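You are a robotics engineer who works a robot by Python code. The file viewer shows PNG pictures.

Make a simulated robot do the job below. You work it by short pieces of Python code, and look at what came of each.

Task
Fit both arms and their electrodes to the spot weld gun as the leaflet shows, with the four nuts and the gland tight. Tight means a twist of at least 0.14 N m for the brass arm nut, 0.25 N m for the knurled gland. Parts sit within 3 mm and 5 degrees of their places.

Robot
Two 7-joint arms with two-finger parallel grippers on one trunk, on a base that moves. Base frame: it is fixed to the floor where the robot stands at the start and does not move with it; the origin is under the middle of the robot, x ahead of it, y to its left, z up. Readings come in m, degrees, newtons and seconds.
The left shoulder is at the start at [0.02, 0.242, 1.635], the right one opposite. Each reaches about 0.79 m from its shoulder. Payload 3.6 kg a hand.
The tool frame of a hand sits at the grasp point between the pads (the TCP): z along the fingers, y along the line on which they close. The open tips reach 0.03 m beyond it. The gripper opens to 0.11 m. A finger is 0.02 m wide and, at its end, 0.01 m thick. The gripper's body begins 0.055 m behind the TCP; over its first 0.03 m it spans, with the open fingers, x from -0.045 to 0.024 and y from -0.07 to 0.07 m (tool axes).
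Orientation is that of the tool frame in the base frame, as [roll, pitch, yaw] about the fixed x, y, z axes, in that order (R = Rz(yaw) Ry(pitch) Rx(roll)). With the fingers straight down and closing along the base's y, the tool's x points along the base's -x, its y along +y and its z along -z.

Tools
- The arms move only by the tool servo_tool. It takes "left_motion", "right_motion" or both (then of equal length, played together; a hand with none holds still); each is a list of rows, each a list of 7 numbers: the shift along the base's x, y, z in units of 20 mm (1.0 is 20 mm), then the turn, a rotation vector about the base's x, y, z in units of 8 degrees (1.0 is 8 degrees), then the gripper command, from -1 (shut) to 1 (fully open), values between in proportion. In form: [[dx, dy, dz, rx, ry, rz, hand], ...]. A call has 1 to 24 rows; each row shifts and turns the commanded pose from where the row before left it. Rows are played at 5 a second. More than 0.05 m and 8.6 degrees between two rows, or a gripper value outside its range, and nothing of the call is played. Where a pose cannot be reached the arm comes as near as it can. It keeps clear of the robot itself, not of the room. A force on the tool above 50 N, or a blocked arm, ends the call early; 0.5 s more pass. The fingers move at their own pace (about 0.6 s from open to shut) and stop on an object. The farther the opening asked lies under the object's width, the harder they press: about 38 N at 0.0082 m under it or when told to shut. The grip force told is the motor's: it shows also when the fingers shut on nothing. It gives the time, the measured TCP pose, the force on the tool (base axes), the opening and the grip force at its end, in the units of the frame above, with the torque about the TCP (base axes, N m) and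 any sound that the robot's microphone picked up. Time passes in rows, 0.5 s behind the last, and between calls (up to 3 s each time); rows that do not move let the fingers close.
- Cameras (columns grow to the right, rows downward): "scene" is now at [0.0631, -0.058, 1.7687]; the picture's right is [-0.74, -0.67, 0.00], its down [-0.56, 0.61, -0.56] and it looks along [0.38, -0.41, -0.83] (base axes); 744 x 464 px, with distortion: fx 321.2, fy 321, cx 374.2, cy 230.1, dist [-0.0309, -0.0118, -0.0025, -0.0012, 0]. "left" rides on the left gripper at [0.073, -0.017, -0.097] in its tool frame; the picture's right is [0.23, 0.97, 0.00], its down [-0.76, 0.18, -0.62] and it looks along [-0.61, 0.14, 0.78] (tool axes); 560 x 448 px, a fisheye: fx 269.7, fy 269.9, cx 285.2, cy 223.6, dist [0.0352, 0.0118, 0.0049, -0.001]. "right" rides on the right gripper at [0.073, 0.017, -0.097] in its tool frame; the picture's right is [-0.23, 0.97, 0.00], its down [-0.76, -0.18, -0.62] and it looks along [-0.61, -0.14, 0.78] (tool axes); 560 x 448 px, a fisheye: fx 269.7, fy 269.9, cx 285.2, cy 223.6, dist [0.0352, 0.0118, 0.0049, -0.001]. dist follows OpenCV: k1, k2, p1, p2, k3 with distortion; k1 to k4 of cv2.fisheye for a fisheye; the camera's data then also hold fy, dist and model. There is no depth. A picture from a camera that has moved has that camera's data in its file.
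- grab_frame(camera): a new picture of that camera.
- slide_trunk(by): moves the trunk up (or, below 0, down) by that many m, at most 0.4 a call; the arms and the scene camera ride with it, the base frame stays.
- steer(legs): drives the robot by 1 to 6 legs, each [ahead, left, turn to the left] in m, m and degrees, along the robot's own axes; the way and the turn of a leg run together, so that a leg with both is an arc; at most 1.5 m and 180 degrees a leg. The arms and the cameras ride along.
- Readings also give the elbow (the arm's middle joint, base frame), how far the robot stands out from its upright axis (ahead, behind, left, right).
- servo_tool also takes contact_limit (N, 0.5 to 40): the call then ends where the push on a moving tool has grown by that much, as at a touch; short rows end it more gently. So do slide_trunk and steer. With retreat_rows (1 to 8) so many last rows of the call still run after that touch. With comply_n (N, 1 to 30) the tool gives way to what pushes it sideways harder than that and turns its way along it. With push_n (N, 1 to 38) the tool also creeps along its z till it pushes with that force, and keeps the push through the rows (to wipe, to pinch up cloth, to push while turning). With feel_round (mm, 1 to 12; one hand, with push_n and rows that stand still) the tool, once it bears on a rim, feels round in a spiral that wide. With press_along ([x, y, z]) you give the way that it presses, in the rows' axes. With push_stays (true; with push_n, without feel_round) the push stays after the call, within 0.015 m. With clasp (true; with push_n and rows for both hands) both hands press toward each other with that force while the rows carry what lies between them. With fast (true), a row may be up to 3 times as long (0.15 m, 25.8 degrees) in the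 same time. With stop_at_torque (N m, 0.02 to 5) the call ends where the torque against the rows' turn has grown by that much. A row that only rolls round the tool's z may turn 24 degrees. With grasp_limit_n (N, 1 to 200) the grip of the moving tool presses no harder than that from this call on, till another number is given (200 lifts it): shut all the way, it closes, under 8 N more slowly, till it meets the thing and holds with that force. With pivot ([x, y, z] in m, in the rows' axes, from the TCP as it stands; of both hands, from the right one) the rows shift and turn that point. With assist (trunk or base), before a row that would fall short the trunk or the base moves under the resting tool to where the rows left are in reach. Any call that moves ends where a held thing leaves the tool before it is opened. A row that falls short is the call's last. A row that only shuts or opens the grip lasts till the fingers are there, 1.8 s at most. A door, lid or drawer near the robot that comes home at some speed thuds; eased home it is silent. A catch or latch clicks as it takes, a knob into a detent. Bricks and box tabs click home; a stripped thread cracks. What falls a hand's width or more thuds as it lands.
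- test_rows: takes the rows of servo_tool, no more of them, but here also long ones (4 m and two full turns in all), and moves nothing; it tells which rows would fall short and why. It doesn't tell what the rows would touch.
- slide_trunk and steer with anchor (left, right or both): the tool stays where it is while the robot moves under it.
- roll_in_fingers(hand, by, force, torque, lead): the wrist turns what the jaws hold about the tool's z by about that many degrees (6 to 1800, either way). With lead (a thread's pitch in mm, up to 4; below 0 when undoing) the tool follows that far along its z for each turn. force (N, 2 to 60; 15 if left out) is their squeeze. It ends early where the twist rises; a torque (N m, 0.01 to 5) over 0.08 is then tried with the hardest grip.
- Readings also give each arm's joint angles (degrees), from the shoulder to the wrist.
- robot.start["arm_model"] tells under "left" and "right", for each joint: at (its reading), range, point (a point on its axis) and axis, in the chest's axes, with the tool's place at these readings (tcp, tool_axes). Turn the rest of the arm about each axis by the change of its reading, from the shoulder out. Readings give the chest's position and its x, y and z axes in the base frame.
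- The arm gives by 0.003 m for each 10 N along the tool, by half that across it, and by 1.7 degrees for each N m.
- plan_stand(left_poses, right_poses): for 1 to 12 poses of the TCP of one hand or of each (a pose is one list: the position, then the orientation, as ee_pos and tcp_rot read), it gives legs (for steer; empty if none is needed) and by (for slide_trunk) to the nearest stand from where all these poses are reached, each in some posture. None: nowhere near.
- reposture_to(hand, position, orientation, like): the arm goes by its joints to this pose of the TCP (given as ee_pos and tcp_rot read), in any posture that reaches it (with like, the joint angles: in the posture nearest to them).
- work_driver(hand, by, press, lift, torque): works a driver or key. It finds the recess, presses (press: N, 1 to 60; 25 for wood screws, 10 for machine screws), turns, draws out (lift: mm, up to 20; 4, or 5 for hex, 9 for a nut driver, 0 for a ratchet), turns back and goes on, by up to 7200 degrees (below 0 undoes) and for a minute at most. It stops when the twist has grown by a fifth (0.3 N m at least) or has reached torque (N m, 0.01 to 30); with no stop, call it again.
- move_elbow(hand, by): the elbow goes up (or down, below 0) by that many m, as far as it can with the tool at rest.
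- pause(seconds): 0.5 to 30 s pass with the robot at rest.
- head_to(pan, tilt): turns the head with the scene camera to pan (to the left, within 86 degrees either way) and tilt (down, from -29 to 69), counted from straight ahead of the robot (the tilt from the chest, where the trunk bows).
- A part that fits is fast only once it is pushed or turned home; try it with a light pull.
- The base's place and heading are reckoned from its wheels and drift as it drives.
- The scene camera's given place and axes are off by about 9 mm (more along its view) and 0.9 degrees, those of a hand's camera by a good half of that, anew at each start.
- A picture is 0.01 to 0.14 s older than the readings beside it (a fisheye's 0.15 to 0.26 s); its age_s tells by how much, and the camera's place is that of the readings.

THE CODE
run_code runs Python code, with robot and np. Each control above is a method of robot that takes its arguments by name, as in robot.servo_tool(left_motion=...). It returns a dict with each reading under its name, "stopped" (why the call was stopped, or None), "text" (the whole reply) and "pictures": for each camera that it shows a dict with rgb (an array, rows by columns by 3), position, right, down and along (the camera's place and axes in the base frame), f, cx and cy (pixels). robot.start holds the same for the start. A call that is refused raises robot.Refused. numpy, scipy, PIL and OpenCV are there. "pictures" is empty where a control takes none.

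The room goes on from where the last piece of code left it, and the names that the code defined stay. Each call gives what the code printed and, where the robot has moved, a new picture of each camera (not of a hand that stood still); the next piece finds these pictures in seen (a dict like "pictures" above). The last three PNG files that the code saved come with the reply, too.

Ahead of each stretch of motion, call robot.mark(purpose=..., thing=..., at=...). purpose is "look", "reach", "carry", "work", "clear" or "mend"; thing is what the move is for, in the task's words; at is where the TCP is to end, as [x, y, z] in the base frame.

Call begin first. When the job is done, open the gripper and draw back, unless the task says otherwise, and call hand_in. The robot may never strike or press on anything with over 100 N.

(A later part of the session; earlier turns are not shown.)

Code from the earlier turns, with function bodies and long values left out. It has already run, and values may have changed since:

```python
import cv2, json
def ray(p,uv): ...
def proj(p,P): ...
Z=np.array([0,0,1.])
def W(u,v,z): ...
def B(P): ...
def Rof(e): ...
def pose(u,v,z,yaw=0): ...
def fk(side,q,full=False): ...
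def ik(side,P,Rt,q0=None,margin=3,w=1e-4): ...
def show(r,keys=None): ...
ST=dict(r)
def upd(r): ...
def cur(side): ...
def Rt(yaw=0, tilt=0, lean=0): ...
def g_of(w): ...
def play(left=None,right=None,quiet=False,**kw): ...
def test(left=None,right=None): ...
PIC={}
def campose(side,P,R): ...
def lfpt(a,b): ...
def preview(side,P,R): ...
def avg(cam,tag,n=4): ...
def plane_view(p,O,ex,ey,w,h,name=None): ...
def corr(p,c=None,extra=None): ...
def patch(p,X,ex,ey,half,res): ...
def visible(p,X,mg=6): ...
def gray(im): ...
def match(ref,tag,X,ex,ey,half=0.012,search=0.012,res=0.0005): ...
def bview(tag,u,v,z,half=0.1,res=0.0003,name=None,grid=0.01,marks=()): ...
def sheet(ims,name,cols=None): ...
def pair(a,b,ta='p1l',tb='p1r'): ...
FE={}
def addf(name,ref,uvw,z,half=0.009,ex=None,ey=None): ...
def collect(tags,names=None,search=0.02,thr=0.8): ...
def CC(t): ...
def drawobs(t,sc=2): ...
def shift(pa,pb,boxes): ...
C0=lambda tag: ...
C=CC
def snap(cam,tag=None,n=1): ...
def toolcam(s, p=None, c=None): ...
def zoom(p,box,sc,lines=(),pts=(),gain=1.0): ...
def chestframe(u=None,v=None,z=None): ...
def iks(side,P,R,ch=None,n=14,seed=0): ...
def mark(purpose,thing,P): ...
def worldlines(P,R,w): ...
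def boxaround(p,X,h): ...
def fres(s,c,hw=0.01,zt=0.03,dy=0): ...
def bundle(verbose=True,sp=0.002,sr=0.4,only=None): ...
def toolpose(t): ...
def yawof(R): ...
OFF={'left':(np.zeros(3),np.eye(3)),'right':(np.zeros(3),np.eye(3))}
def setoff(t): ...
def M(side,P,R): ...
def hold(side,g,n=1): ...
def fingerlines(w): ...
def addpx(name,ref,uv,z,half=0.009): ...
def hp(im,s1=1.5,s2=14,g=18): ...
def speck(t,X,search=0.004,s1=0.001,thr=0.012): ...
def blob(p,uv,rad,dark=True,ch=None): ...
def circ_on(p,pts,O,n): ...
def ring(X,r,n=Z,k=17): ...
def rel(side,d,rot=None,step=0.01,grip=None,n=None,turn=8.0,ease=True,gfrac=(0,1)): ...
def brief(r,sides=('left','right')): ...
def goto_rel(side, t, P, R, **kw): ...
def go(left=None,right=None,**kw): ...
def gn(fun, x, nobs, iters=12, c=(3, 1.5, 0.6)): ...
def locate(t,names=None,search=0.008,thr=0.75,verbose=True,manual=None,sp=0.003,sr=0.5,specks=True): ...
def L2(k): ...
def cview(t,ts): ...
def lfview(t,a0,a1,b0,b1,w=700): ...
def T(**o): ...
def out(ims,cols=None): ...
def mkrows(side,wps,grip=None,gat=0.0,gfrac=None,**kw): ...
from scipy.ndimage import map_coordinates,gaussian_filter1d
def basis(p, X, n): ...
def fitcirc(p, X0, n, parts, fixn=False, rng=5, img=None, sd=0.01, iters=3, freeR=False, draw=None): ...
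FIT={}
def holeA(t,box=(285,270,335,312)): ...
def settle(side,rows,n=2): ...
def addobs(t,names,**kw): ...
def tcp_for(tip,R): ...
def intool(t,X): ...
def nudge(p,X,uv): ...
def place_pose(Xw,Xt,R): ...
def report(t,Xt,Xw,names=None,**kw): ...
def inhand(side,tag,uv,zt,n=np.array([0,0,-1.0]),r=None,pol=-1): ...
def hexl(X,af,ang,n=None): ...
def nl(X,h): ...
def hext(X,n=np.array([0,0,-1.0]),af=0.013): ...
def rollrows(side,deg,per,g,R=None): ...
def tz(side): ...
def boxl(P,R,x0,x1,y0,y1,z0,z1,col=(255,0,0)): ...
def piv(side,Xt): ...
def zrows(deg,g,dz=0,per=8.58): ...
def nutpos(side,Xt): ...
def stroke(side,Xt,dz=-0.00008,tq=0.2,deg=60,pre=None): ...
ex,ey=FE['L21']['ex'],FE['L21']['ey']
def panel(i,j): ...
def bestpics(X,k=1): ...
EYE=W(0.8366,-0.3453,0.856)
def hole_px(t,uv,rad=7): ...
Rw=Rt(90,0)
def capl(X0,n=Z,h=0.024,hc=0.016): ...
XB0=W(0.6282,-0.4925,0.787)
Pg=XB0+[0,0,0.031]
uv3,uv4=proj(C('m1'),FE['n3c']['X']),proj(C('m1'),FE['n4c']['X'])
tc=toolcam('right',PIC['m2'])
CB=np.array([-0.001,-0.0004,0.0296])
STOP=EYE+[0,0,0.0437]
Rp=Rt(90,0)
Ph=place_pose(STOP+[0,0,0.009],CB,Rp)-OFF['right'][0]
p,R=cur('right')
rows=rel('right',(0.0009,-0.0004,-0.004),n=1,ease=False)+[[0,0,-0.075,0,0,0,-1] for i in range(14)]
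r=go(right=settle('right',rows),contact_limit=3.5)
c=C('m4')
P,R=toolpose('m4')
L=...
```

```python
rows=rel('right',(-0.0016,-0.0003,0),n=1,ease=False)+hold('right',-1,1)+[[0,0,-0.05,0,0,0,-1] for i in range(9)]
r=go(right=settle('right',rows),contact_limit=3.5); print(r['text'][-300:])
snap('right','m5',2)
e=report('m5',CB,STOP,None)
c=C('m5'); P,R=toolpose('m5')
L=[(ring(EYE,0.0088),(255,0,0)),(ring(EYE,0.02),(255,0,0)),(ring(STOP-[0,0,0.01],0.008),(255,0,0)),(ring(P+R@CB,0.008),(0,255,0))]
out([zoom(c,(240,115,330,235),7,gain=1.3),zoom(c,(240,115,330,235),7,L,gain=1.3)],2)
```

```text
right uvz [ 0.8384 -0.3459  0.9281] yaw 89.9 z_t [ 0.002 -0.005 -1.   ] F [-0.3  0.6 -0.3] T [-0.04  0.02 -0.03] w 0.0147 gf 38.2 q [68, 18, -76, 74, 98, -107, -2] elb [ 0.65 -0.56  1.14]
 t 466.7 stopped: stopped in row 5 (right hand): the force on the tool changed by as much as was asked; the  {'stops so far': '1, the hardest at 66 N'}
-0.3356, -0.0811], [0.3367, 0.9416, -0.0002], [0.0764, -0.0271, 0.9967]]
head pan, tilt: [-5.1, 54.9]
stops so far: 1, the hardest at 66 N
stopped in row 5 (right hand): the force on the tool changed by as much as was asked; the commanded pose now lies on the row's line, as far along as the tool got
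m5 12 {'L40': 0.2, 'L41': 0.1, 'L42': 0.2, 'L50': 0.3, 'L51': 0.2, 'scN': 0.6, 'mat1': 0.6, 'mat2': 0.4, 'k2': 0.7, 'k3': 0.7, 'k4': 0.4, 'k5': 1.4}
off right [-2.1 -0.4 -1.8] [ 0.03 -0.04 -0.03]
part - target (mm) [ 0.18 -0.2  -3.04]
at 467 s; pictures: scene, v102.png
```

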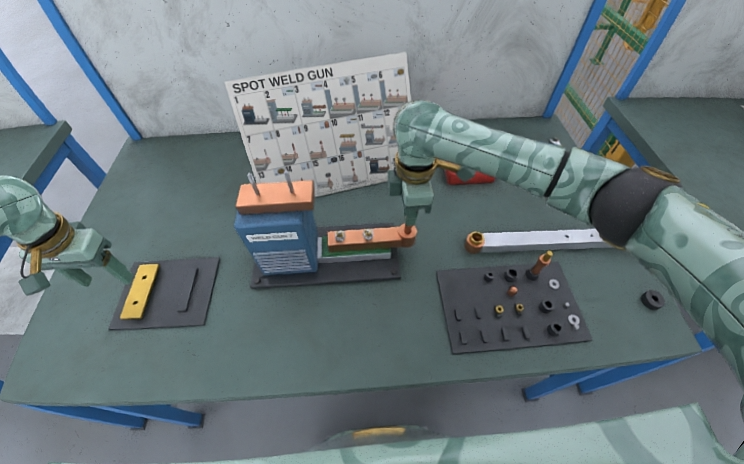

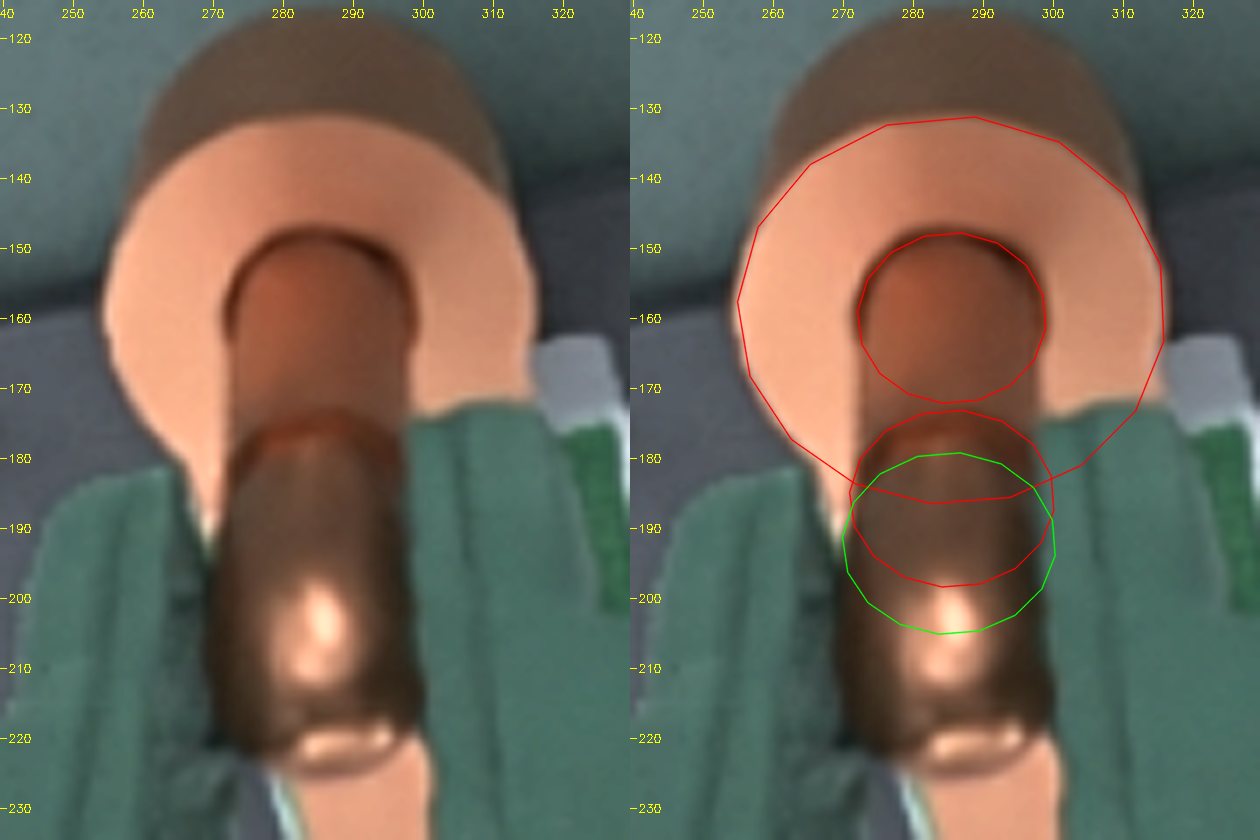

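```python
p,R=cur('right'); mark('work','cap',p-[0,0,0.007])
r=play(right=hold('right',-1,9),push_n=19); print({k:v for k,v in r.items() if 'sound' in k or 'heard' in k})
snap('right','m6',2)
e=report('m6',CB,STOP,None)
c=C('m6'); P,R=toolpose('m6')
L=[(ring(EYE,0.0088),(255,0,0)),(ring(EYE,0.02),(255,0,0)),(ring(STOP-[0,0,0.01],0.008),(255,0,0)),(ring(P+R@CB,0.008),(0,255,0))]
out([zoom(c,(240,115,330,245),7,gain=1.3),zoom(c,(240,115,330,245),7,L,gain=1.3)],2)
```

```text
right uvz [ 0.8394 -0.3456  0.9194] yaw 89.8 z_t [ 0.007 -0.005 -1.   ] F [-0.5 -1.3 19.3] T [-0.05  0.06  0.02] w 0.0147 gf 38.0 q [67, 17, -75, 73, 96, -106, -3] elb [ 0.64 -0.56  1.14]
 t 468.7 stopped:  {'left_mean force': [-0.07, -0.14, -0.03], 'right_mean force': [-0.84, -0.78, 12.56], 'heard': 'snap', 'stops so far': '1, the hardest at 66 N'}
{'heard': 'snap'}
m6 13 {'L40': 0.1, 'L41': 0.0, 'L42': 0.2, 'L50': 0.2, 'L51': 0.1, 'scF': 0.4, 'scN': 0.6, 'mat1': 0.4, 'mat2': 1.0, 'k2': 0.4, 'k3': 1.9, 'k4': 0.2, 'k5': 0.8}
off right [-2.9 -0.5 -0.5] [ 0.   -0.04  0.1 ]
part - target (mm) [  0.55  -0.01 -10.41]
at 469 s; pictures: scene, right, v103.png
```

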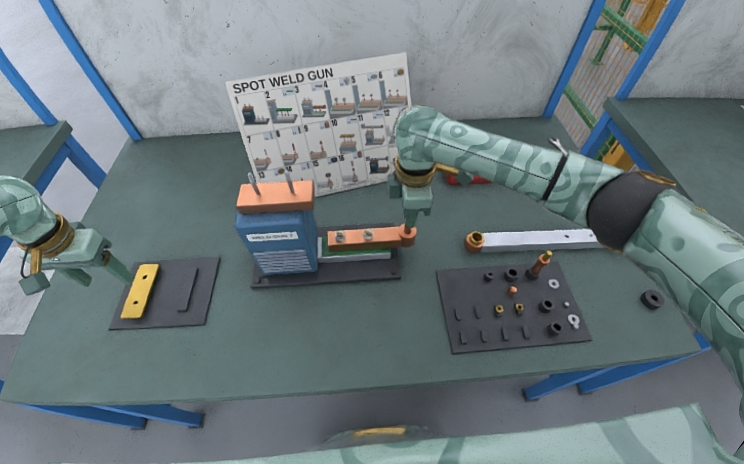

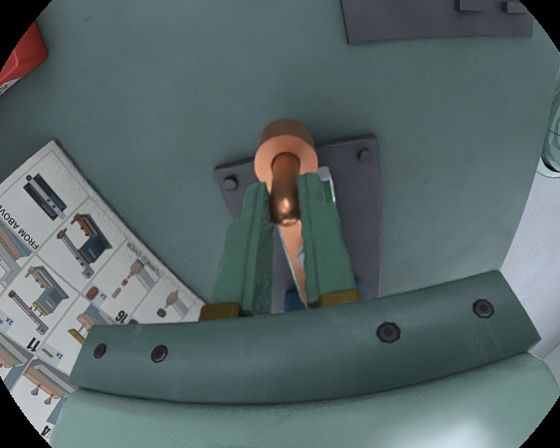

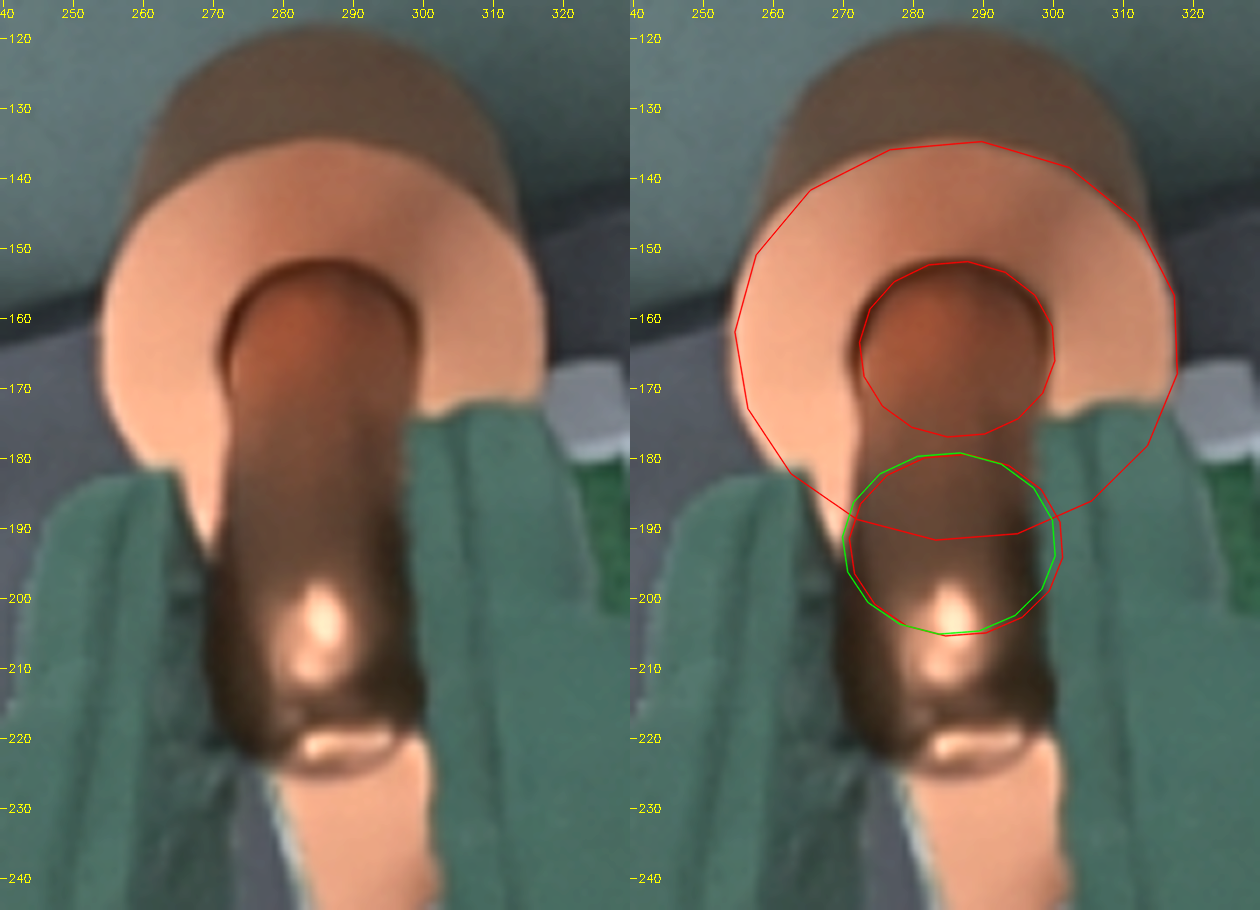

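```python
snap('left','y1_',2)
print([k for k in FE if k[0]=='y'],{k:B(FE[k]['X']).round(4).tolist() for k in FE if k[0] in 'yup'})
ims=[zoom(C('y0'),(140,60,420,330),2.3)]
for (i,j) in [(3,1),(4,1),(5,1),(0,0),(4,0)]:
    X=panel(i,j); t=bestpics(X)[0]; print(i,j,t)
    ims.append(np.clip(patch(C(t),X+ey*0.008,ex,ey,0.04,0.00013)*1.2,0,255).astype(np.uint8))
out(ims,3)
```

```text
['y1', 'y2', 'yc1', 'yc2', 'yc3', 'yc4'] {'upB': [0.8223, -0.7163, 0.8135], 'y1': [0.7384, 0.2334, 0.8016], 'y2': [0.7997, 0.2332, 0.8005], 'yc1': [0.7065, 0.2117, 0.8008], 'yc2': [0.7057, 0.2555, 0.8015], 'yc3': [0.8329, 0.2559, 0.8003], 'yc4': [0.8312, 0.2115, 0.8012], 'padFR': [0.8621, -0.165, 1.0001], 'padNR': [0.812, -0.1658, 1.0], 'padFL': [0.8621, -0.0369, 1.0017], 'padNL': [0.813, -0.0374, 1.0004], 'uRb': [0.8364, -0.1325, 1.0011], 'uRt': [0.8367, -0.1321, 1.0486], 'uRm': [0.835, -0.1345, 1.0341], 'uLb': [0.8376, -0.0713, 0.9992], 'uLt': [0.838, -0.0709, 1.0479]}
3 1 p5r
4 1 j7
5 1 p5r
0 0 p5r
4 0 p5r
at 469 s; pictures: v104.png
```

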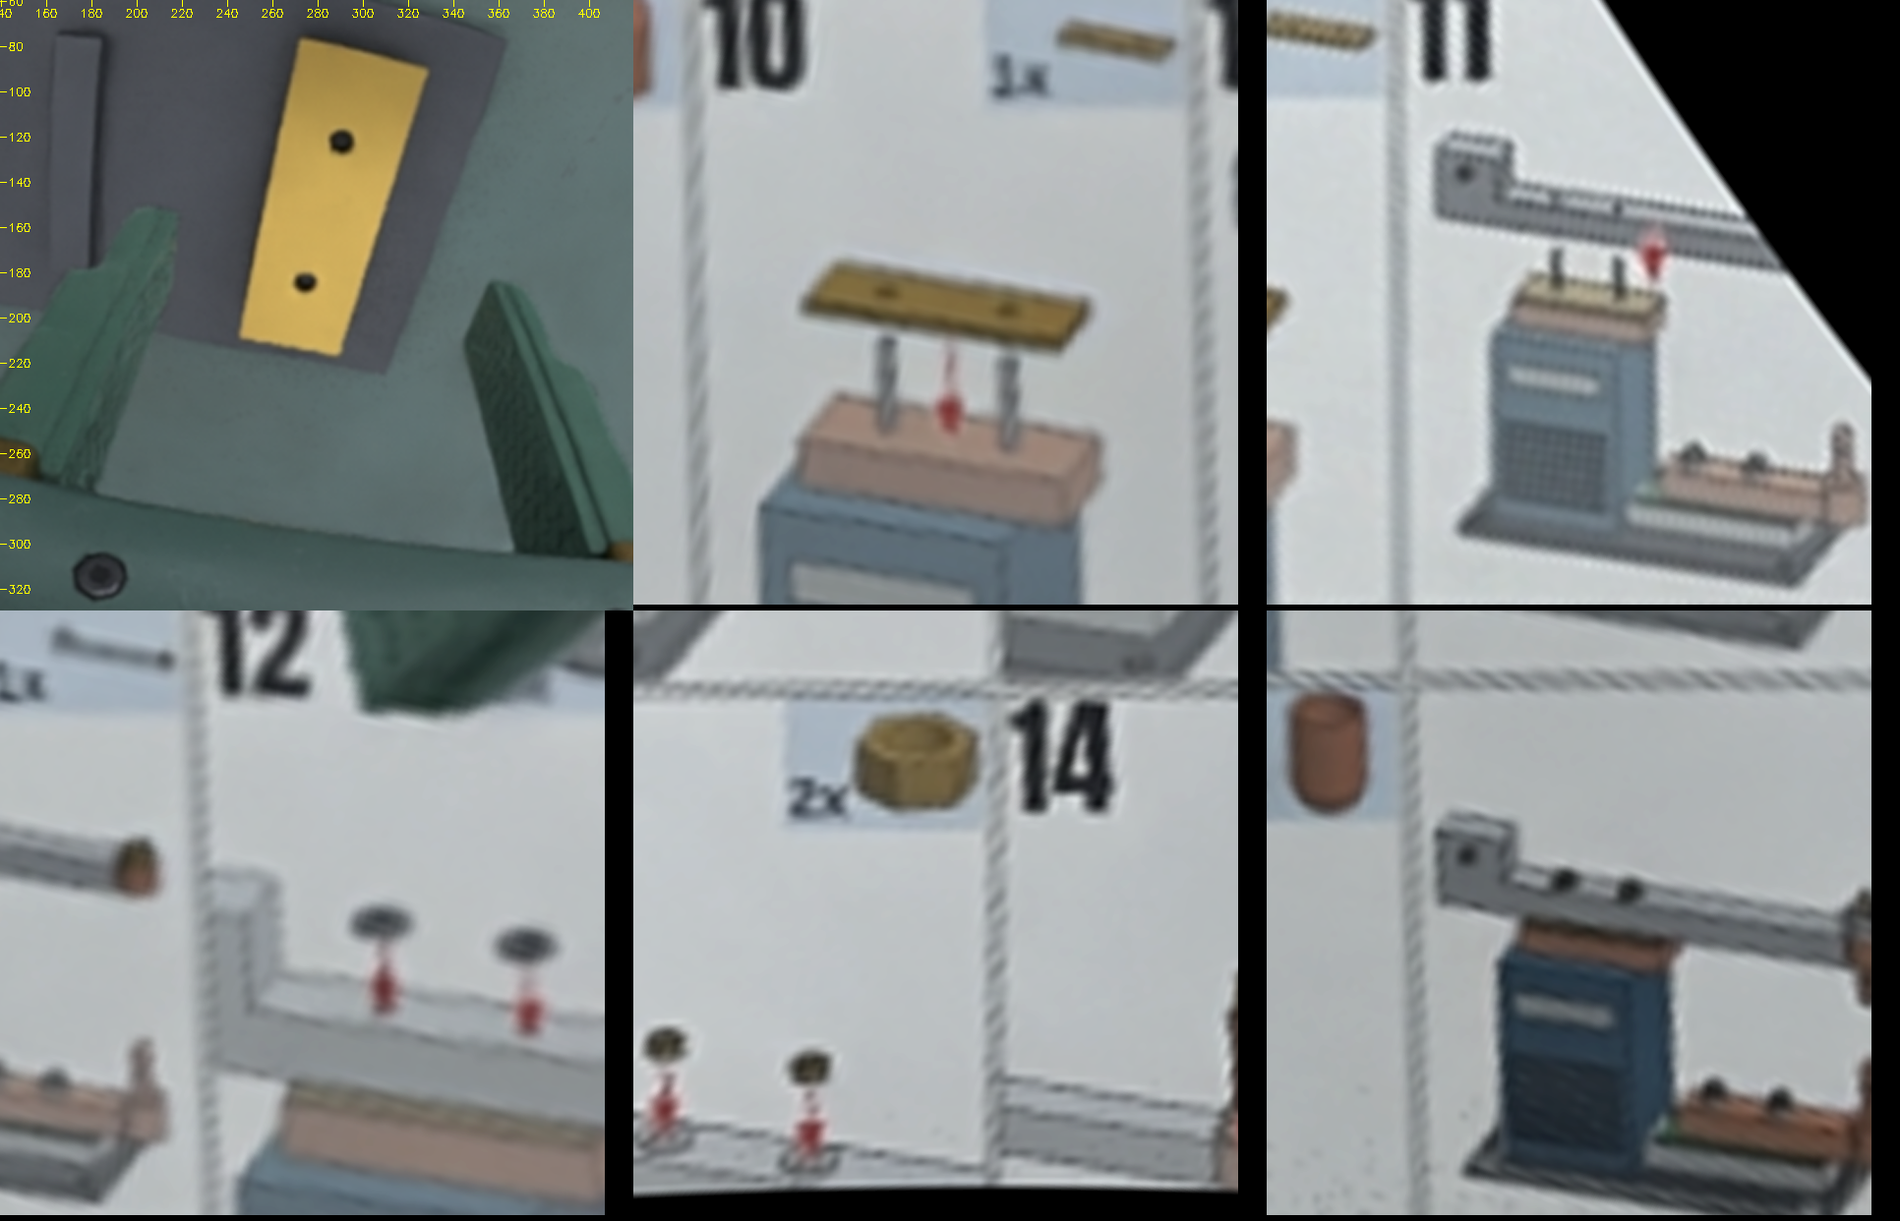

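```python
p,R=cur('right'); mark('clear','cap',p+[0,0,0.03])
r=play(right=hold('right',-1,5),push_n=1.5,quiet=True)
play(right=hold('right',g_of(0.032),1),quiet=True,grasp_limit_n=200)
p,R=cur('right')
Ru=Rt(-92,0); PhU=W(0.8262,-0.68,0.872)
rr=mkrows('right',[(p+[0,0,0.03],R),(W(0.835,-0.40,0.96),Rt(70,0)),(W(0.83,-0.52,0.95),Rt(0,0)),(W(0.827,-0.64,0.93),Rt(-70,0)),(PhU+[0,0,0.02],Ru),(PhU,Ru)],step=0.035,grip=g_of(0.06),gat=0.2)
YM=(FE['y1']['X']+FE['y2']['X'])/2; PhY=YM+[0,0,0.028+0.015]
ll=mkrows('left',[(PhY+[0,0,0.02],Rt(0,0)),(PhY,Rt(0,0))],step=0.012,grip=g_of(0.062))
print(len(rr),len(ll))
mark('reach','yellow shim',PhY)
r=go(left=settle('left',ll),right=settle('right',rr))
snap('right','u0',2); snap('left','y1',2); snap('scene','u0s',2)
```

```text
26 8
left uvz [0.7698 0.234  0.8431] yaw -0.2 z_t [-0.002  0.    -1.   ] F [-0.8  0.4  0.3] T [-0.01  0.03  0.01] w 0.0621 gf 0.1 q [75, 60, -108, 69, 110, -63, 27] elb [0.53 0.24 1.2 ]
right uvz [ 0.8277 -0.6775  0.8718] yaw -92.0 z_t [ 0.005 -0.    -1.   ] F [ 0.2 -0.  -0.8] T [ 0.   -0.01  0.03] w 0.0597 gf 0.0 q [63, 52, -78, 66, 101, -83, 131] elb [ 0.55 -0.72  1.16]
 t 476.9 stopped:  {'left_mean force': [-0.14, -0.09, -0.07], 'right_mean force': [0.01, 0.03, -0.43], 'stops so far': '1, the hardest at 66 N'}
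at 477 s; pictures: scene, right, left
```

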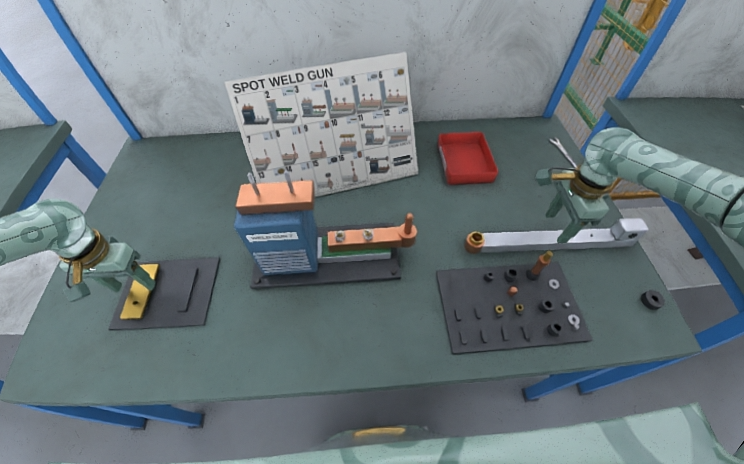

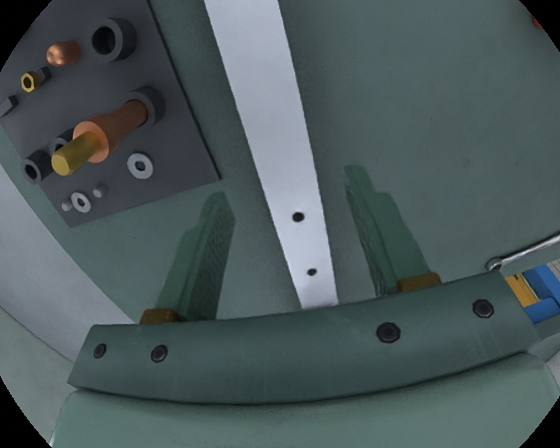

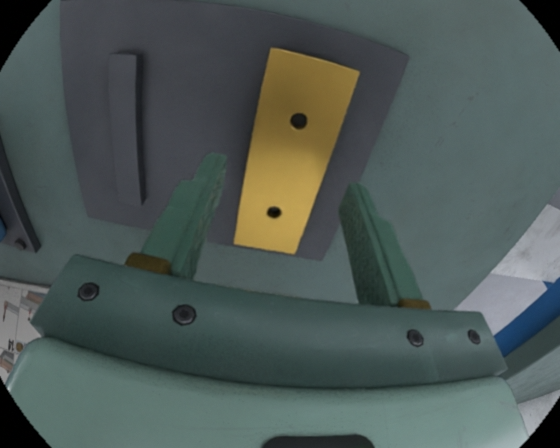

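```python
print(OFF['left'][0])
YF=['y1','y2','yc1','yc2','yc3','yc4']
locate('y1',YF,sp=0.002,sr=0.3)
c=C('y1')
H=[]
for k in ['y1','y2']:
    X=fitcirc(c,np.r_[FE[k]['X'][:2],0.801],Z,[(0.0044,0,0,359,-1)],fixn=True,rng=3,freeR=True); H.append(X); print(B(X),FIT['dR'])
d=B(H[1]-H[0]); print(np.linalg.norm(d),np.degrees(np.arctan2(d[1],d[0])))
YM=(H[0]+H[1])/2; Ry=Rt(np.degrees(np.arctan2(d[1],d[0])),0)
Pg=YM+[0,0,0.0225]; mark('reach','yellow shim',Pg)
r=go(left=settle('left',goto_rel('left','y1',Pg,Ry,step=0.007)),contact_limit=4)
snap('left','y2',2); locate('y2',YF,sp=0.002,sr=0.3)
print(intool('y2',H[0]),intool('y2',H[1]))
out([zoom(C('y2'),(190,20,400,300),3.5,[ring(H[0],0.0044),ring(H[1],0.0044)])])
```

```text
[0. 0. 0.]
y1 6 {'y1': 0.1, 'y2': 0.4, 'yc1': 0.2, 'yc2': 0.3, 'yc3': 1.0, 'yc4': 0.4}
off left [-1.8 -0.3  0.9] [-0.03 -0.04 -0.02]
[0.7394 0.2339 0.801 ] -8.551495364384213e-05
[0.7992 0.2334 0.801 ] -4.1963094469583995e-05
0.059817030448859776 -0.5099564662497124
left uvz [0.7703 0.2337 0.8235] yaw -0.2 z_t [-0.002  0.    -1.   ] F [-0.   0.1 -0.7] T [ 0.05 -0.   -0.01] w 0.0621 gf 0.1 q [72, 57, -107, 65, 110, -61, 24] elb [0.54 0.23 1.19]
 t 478.6 stopped:  {'left_mean force': [-0.06, -0.3, -0.31], 'right_mean force': [0.36, 0.08, 0.0], 'stops so far': '1, the hardest at 66 N'}
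y2 6 {'y1': 0.5, 'y2': 0.3, 'yc1': 0.1, 'yc2': 0.3, 'yc3': 1.3, 'yc4': 0.7}
off left [-1.9 -0.7 -1.5] [-0.09 -0.09 -0.18]
[0.029  0.0008 0.021 ] [-0.0308  0.0007  0.021 ]
at 479 s; pictures: scene, left, v105.png
```

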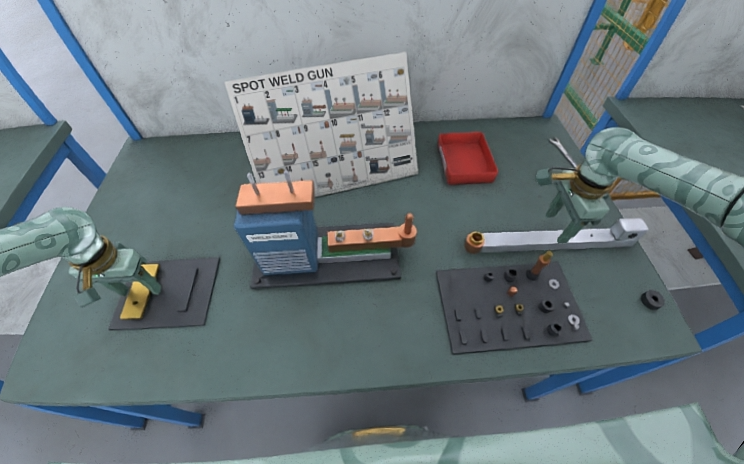

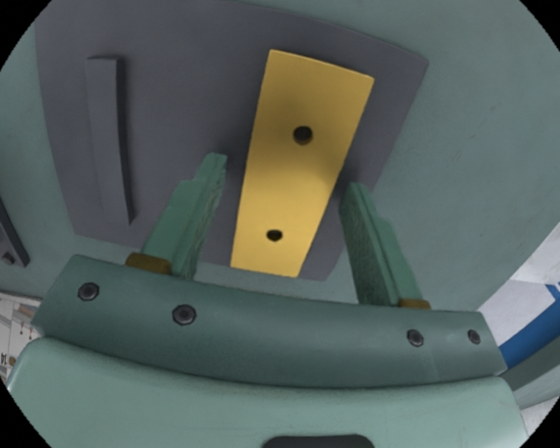

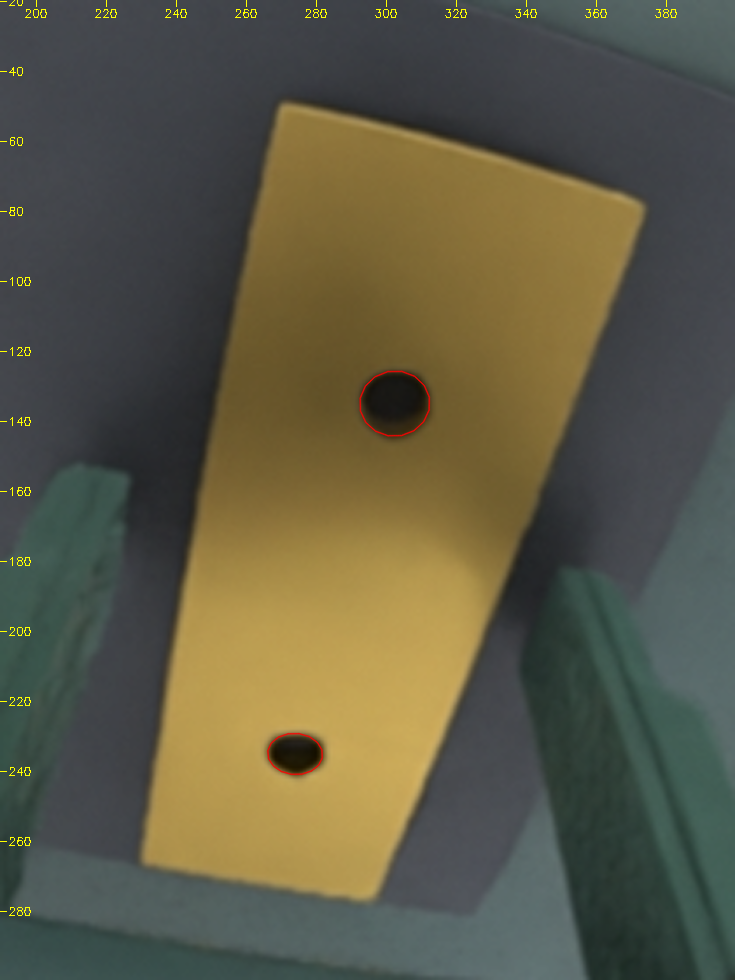

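```python
r=play(left=rel('left',(0,0.0006,0.0005),n=1,ease=False)+hold('left',-1,1),grasp_limit_n=28)
assert 0.040<ST['left_grip_width']<0.047
UR,UL=FE['uRt']['X'],FE['uLt']['X']; UM=(UR+UL)/2
Rp=Rt(-90,0); Ph=UM+[0,0,0.027+0.012]-W(-0.0015,-0.0005,-0.001)
mark('carry','yellow shim',Ph)
r=go(left=rel('left',(0,0,0.012),step=0.006,ease=False),contact_limit=8)
assert not r['stopped']
p,R=cur('left')
rows=mkrows('left',[(p+W(0.003,-0.003,0.06),Rt(-8,0)),(W(0.80,0.16,1.05),Rt(-45,0)),(W(0.825,0.05,1.11),Rt(-78,0)),(Ph+W(0,0.02,0.018),Rp),(Ph,Rp)],step=0.04)
r=go(left=settle('left',rows))
snap('left','y3',2); snap('scene','y3s',2)
tc=toolcam('left',PIC['y3']); YH=[]
for x in (0.0295,-0.0305):
    X=fitcirc(tc,np.array([x,0,0.0215]),np.array([0,0,-1.]),[(0.0044,0,0,359,0)],fixn=True,rng=3); YH.append(X); print(X)
OFF['left']=(W(-0.0015,-0.0005,-0.001),np.eye(3))
locate('y3',None,sp=0.002,sr=0.3)
P,R=toolpose('y3'); print((B(P+R@YH[0]-UL)*1e3).round(1),(B(P+R@YH[1]-UR)*1e3).round(1))
out([zoom(C('y3'),(190,20,400,300),3.5,[(ring(P+R@YH[0],0.0044),(0,255,0)),(ring(P+R@YH[1],0.0044),(0,255,0)),ring(UL,0.003),ring(UR,0.003),[FE[k]['X'] for k in ['padFR','padNR','padNL','padFL','padFR']]]),zoom(C('y3s'),(220,130,330,230),9,[ring(UL,0.003),ring(UR,0.003),(ring(P+R@YH[0],0.0044),(0,255,0)),(ring(P+R@YH[1],0.0044),(0,255,0))])])
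```

```text
left uvz [0.7714 0.2337 0.8238] yaw -0.3 z_t [-0.003  0.    -1.   ] F [0.3 0.4 3.5] T [-0.03  0.16  0.03] w 0.0435 gf 23.3 q [72, 57, -107, 65, 111, -61, 24] elb [0.54 0.23 1.19]
 t 480.1 stopped:  {'stops so far': '1, the hardest at 66 N'}
left uvz [0.7702 0.235  0.8361] yaw -0.3 z_t [-0.003  0.002 -1.   ] F [-0.4 -0.9 -2.3] T [-0.01  0.02  0.01] w 0.0435 gf 23.4 q [73, 58, -107, 67, 110, -63, 25] elb [0.53 0.24 1.2 ]
 t 481.2 stopped:  {'stops so far': '1, the hardest at 66 N'}
left uvz [ 0.8398 -0.1029  1.0878] yaw -89.8 z_t [-0.002 -0.    -1.   ] F [-1.2  0.9 -2.3] T [-0.02 -0.03 -0.04] w 0.0435 gf 22.9 q [101, 29, -98, 86, 128, -103, -2] elb [0.65 0.12 1.3 ]
 t 485.2 stopped:  {'left_mean force': [-0.13, 0.16, -2.89], 'right_mean force': [0.06, 0.26, 0.51], 'stops so far': '1, the hardest at 66 N'}
[ 0.0293 -0.0003  0.0215]
[-0.0298  0.0003  0.0215]
y3 18 {'L00': 0.2, 'L01': 0.3, 'L02': 0.7, 'L10': 0.4, 'L11': 0.1, 'L12': 0.6, 'L20': 0.3, 'L21': 0.5, 'L22': 0.1, 'L23': 0.6, 'L30': 0.6, 'L31': 0.4, 'L32': 0.4, 'L33': 0.4, 'L43': 0.4, 'k1': 1.0, 'k3': 0.7, 'k5': 0.3}
off left [-2.3 -0.4 -1.5] [-0.08 -0.34  0.06]
[-0.8 -3.1 16.9] [ 1.4 -1.  16.3]
at 485 s; pictures: scene, left, v106.png
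```

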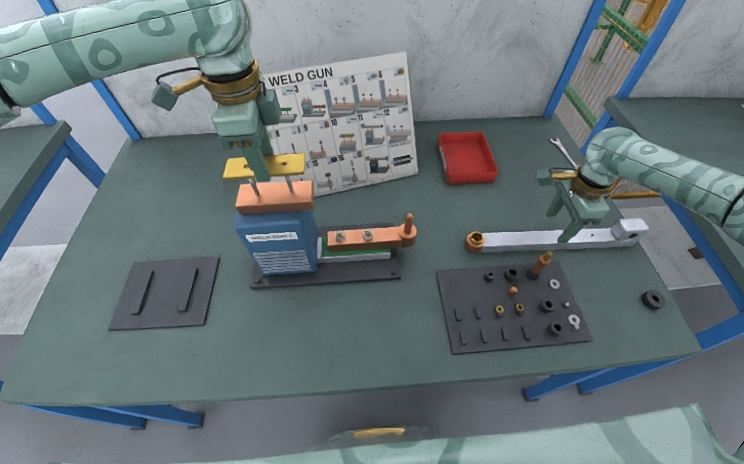

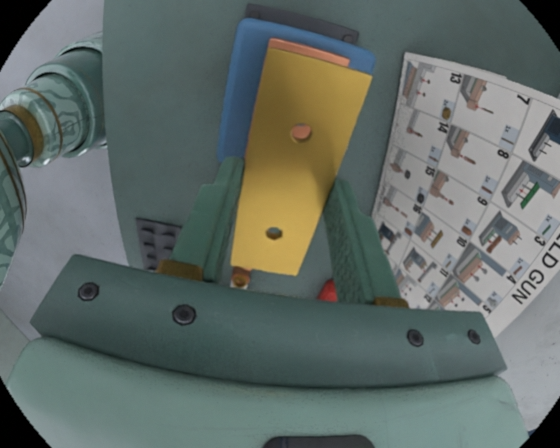

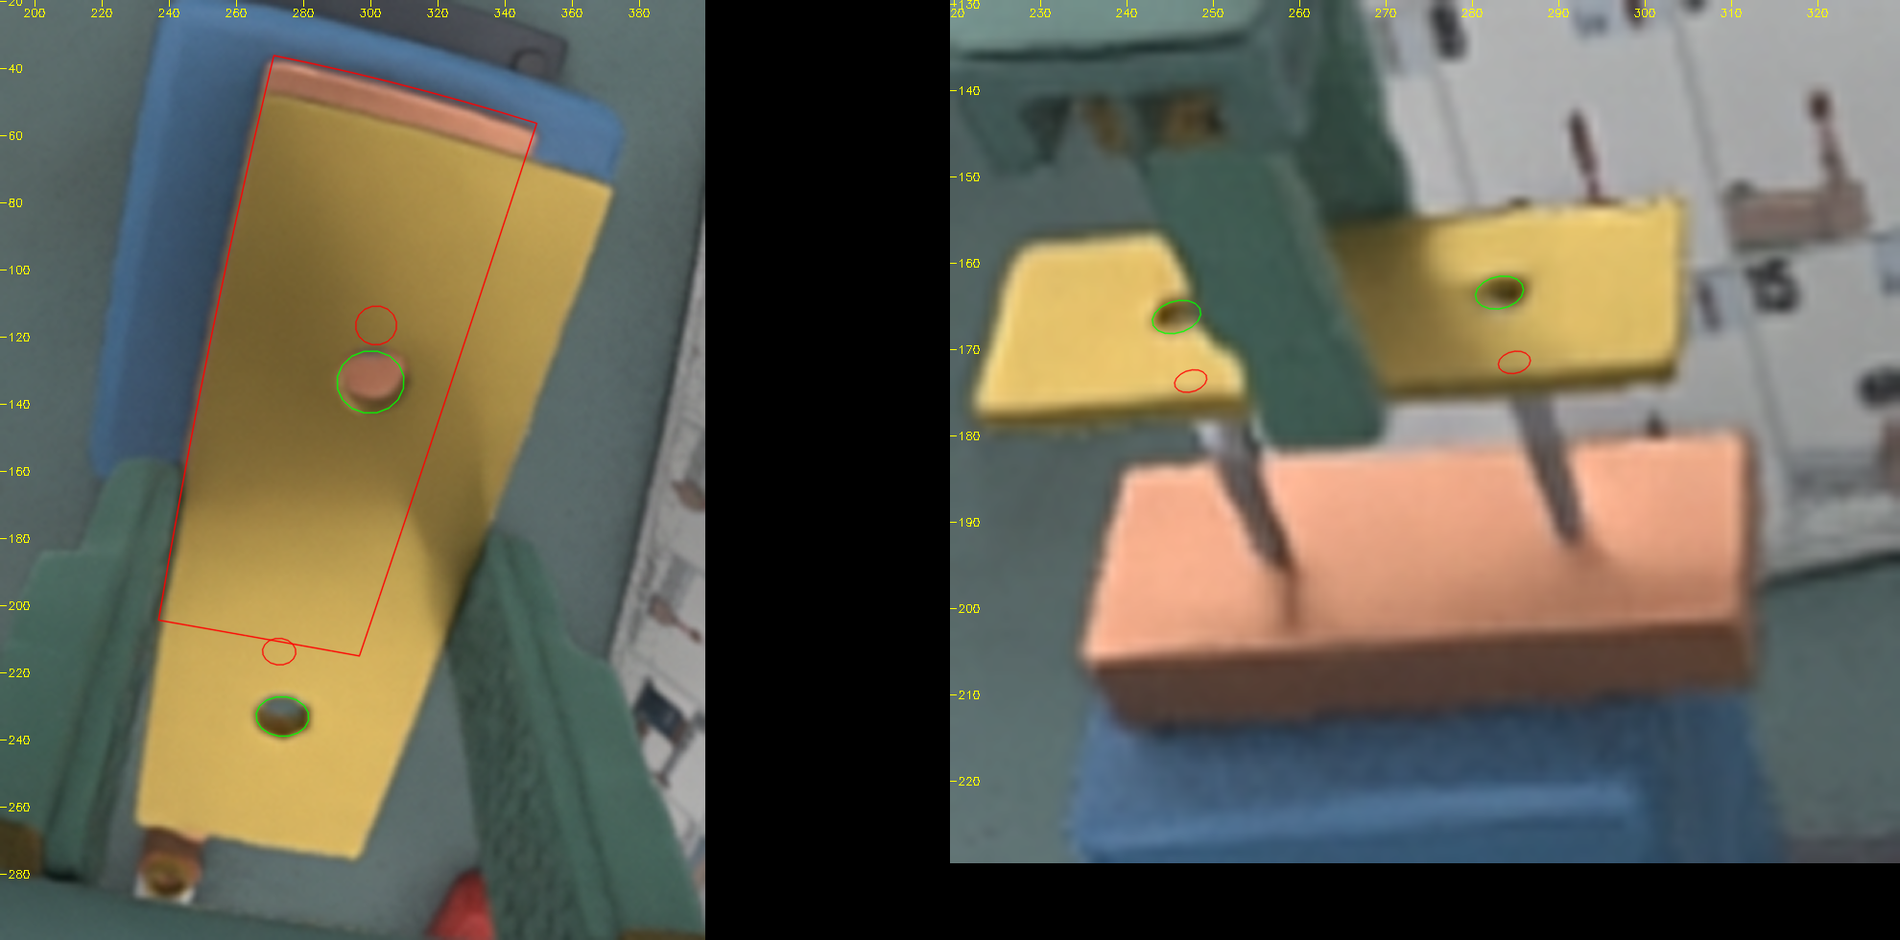

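```python
def corner_px(t,uv,win=4):
    g=gray(PIC[t]['rgb']).astype(np.float32); p=np.array([[uv]],np.float32)
    cv2.cornerSubPix(g,p,(win,win),(-1,-1),(3,40,0.01)); return p[0,0].astype(float)
def yel(a): return (a[...,0]+a[...,1])/2-a[...,2]
def edge_pts(p,A,Bp,ch,n=25,rng=4,lo=0.05,hi=0.95,pol=0):
    I=ch(p['rgb'].astype(float)); s=np.linspace(lo,hi,n); Pw=A+s[:,None]*(Bp-A); uv=proj(p,Pw); tg=proj(p,Pw+1e-3*(Bp-A))-uv
    nr=np.c_[tg[:,1],-tg[:,0]]; nr/=np.linalg.norm(nr,axis=1)[:,None]; q=np.arange(-rng-1,rng+1.01,0.1)
    Q=uv[:,None,:]+nr[:,None,:]*q[None,:,None]; pr=map_coordinates(I,[Q[...,1],Q[...,0]],order=3,mode='nearest'); g=gaussian_filter1d(pr,6,axis=1,order=1)
    g=np.abs(g) if pol==0 else g*pol; g[:,:10]=-1e9; g[:,-10:]=-1e9; j=g.argmax(1); return uv+nr*q[j][:,None],g.max(1)
def onplane(p,uv,O,n): d=ray(p,uv); return p['position']+d*(((O-p['position'])@n)/(d@n))[...,None]
n_=np.array([0,0,-1.])
for t,z in [('y2',0.021),('y3',0.0215)]:
    tc=toolcam('left',PIC[t]); O=np.array([0,0,z]); c=lambda x,y:np.array([x,y,z])
    o={}
    for nm,(A,Bp,lo,hi) in {'near':(c(0.0625,-0.022),c(0.0625,0.022),.1,.9),'far':(c(-0.064,-0.022),c(-0.064,0.022),.35,.9),'L1':(c(0.06,-0.022),c(0.025,-0.022),0,1),'R1':(c(0.06,0.022),c(0.025,0.022),0,1),'L2':(c(-0.04,-0.022),c(-0.06,-0.022),0,1),'R2':(c(-0.04,0.022),c(-0.06,0.022),0,1)}.items():
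        E,st=edge_pts(tc,A,Bp,(lambda a:a[...,1]-a[...,2]),lo=lo,hi=hi); X=onplane(tc,E,O,n_); o[nm]=np.median(X[:,0 if nm in('near','far') else 1])
    print(t,{k:round(v*1e3,2) for k,v in o.items()})
    for x in (0.0295,-0.0305):
        print(fitcirc(tc,np.array([x,0,z]),n_,[(0.0044,0,0,359,-1)],fixn=True,rng=3,img=PIC[t]['rgb'][...,1].astype(float)-PIC[t]['rgb'][...,2]))
```

```text
y2 {'near': np.float64(61.98), 'far': np.float64(-63.41), 'L1': np.float64(-20.95), 'R1': np.float64(22.89), 'L2': np.float64(-21.24), 'R2': np.float64(22.47)}
[0.0289 0.0009 0.021 ]
[-0.0307  0.0008  0.021 ]
y3 {'near': np.float64(62.3), 'far': np.float64(-62.42), 'L1': np.float64(-21.92), 'R1': np.float64(21.82), 'L2': np.float64(-21.51), 'R2': np.float64(21.93)}
[0.03   0.0002 0.0215]
[-0.0298  0.0004  0.0215]
at 485 s; pictures: none, as the robot has not moved
```

```python
UL=W(0.8374,-0.0715,1.0482); UR=W(0.8372,-0.1315,1.0482)
YH=[np.array([0.0296,0.0,0.0225]),np.array([-0.0306,0.0003,0.0225])]
def twohole(t,Ht,Xw):
    P,R=toolpose(t); a,b=P+R@Ht[0],P+R@Ht[1]; e=B((a+b)/2-(Xw[0]+Xw[1])/2); d1=B(a-b); d2=B(Xw[0]-Xw[1])
    ang=np.degrees(np.arctan2(d1[0]*d2[1]-d1[1]*d2[0],d1[:2]@d2[:2])); print('err',(e*1e3).round(2),'turn needed',round(ang,2),'slope',round(np.degrees(d1[2]/0.06),2)); return e,ang
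e,ang=twohole('y3',YH,[UL,UR])
p,R=cur('left'); mark('carry','yellow shim',p-W(*e)-[0,0,0.043])
rows=rel('left',(-e[0],-e[1],-0.008),rot=(0,0,ang),n=3,ease=False)+hold('left',-1,2)
r=go(left=rows,contact_limit=3)
snap('left','y4',2); locate('y4',None,sp=0.002,sr=0.3); e,ang=twohole('y4',YH,[UL,UR])
P,R=toolpose('y4')
L=[(ring(P+R@YH[0],0.0044),(0,255,0)),(ring(P+R@YH[1],0.0044),(0,255,0)),ring(UL,0.003),ring(UR,0.003)]
out([zoom(C('y4'),(280,110,325,155),14,gain=1.2),zoom(C('y4'),(280,110,325,155),14,L,gain=1.2),zoom(C('y4'),(252,210,297,255),14,L,gain=1.2)],3)
```

```text
err [ 0.5  -2.3  15.63] turn needed -0.73 slope -0.08
left uvz [ 0.8383 -0.1008  1.0791] yaw -90.8 z_t [-0.002 -0.002 -1.   ] F [-0.9  0.3 -2.4] T [ 0.01 -0.04  0.02] w 0.0435 gf 23.0 q [100, 30, -98, 86, 127, -102, -3] elb [0.65 0.12 1.29]
 t 487.2 stopped:  {'left_mean force': [-0.24, -0.02, -2.69], 'right_mean force': [-0.03, 0.15, 0.07], 'stops so far': '1, the hardest at 66 N'}
y4 17 {'L00': 0.2, 'L01': 0.2, 'L02': 0.5, 'L10': 0.4, 'L11': 0.2, 'L12': 0.4, 'L20': 0.4, 'L21': 0.5, 'L22': 0.2, 'L23': 0.5, 'L31': 0.4, 'L32': 0.3, 'L33': 0.4, 'L43': 0.3, 'k1': 0.4, 'k2': 0.4, 'k3': 0.4}
off left [-2.   0.9 -0.9] [-0.08 -0.32 -0.02]
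err [-0.77  1.05  7.5 ] turn needed 0.34 slope -0.18
at 487 s; pictures: scene, left, v107.png
```

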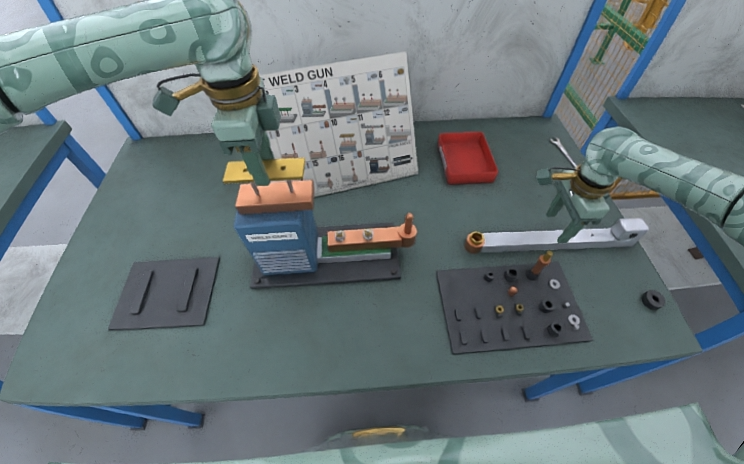

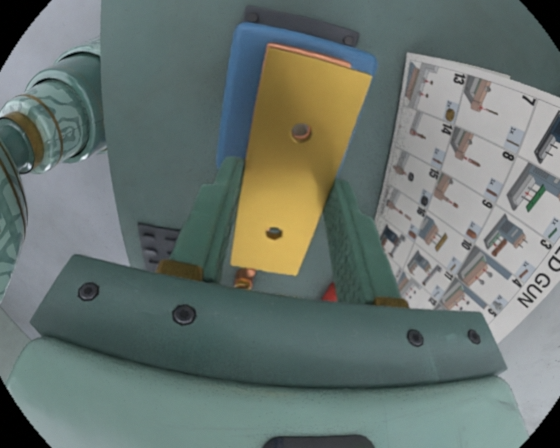

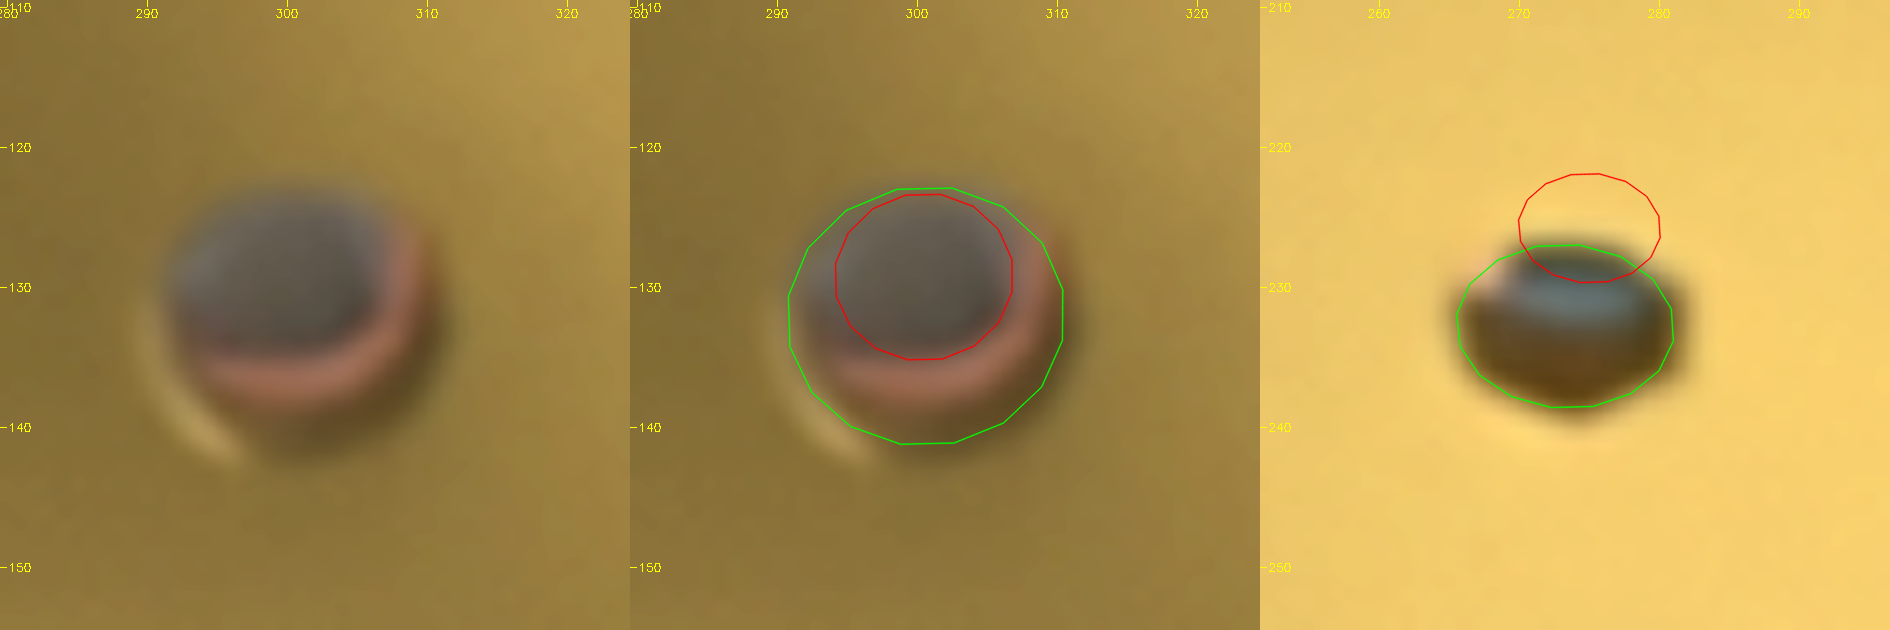

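```python
rows=rel('left',(0.0002,-0.0005,-0.001),rot=(0,0,0.2),n=1,ease=False)+[[0,0,-0.06,0,0,0,-1] for i in range(8)]+[[0,0,-0.2,0,0,0,-1] for i in range(9)]+[[0,0,-0.075,0,0,0,-1] for i in range(6)]
r=go(left=rows,contact_limit=4)
snap('left','y5',2); snap('scene','y5s',2); locate('y5',None,sp=0.002,sr=0.3); e,ang=twohole('y5',YH,[UL,UR])
P,R=toolpose('y5')
L=[(ring(P+R@YH[0],0.0044),(0,255,0)),(ring(P+R@YH[1],0.0044),(0,255,0)),ring(UL,0.003),ring(UR,0.003)]
out([zoom(C('y5'),(220,30,390,320),3,L,gain=1.2),zoom(C('y5s'),(220,130,330,230),8)],2)
```

```text
left uvz [ 0.8386 -0.1011  1.0673] yaw -90.8 z_t [-0.002 -0.002 -1.   ] F [-0.6 -0.6 -2.8] T [-0.04 -0.01 -0.03] w 0.0435 gf 22.8 q [98, 30, -98, 86, 125, -101, -4] elb [0.65 0.12 1.29]
 t 490.0 stopped: stopped in row 12 (left hand): the force on the tool changed by as much as was asked; the  {'stops so far': '1, the hardest at 66 N'}
y5 15 {'L00': 0.1, 'L01': 0.2, 'L02': 3.3, 'L10': 0.4, 'L11': 0.1, 'L12': 0.7, 'L20': 0.4, 'L21': 0.6, 'L22': 0.2, 'L31': 0.4, 'L32': 0.3, 'L33': 0.5, 'L43': 0.4, 'k1': 0.1, 'k2': 0.4}
off left [-2.1 -0.4 -0.8] [ 0.02 -0.2   0.01]
err [-0.58 -0.47 -4.19] turn needed 0.32 slope -0.08
at 490 s; pictures: scene, left, v108.png
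```

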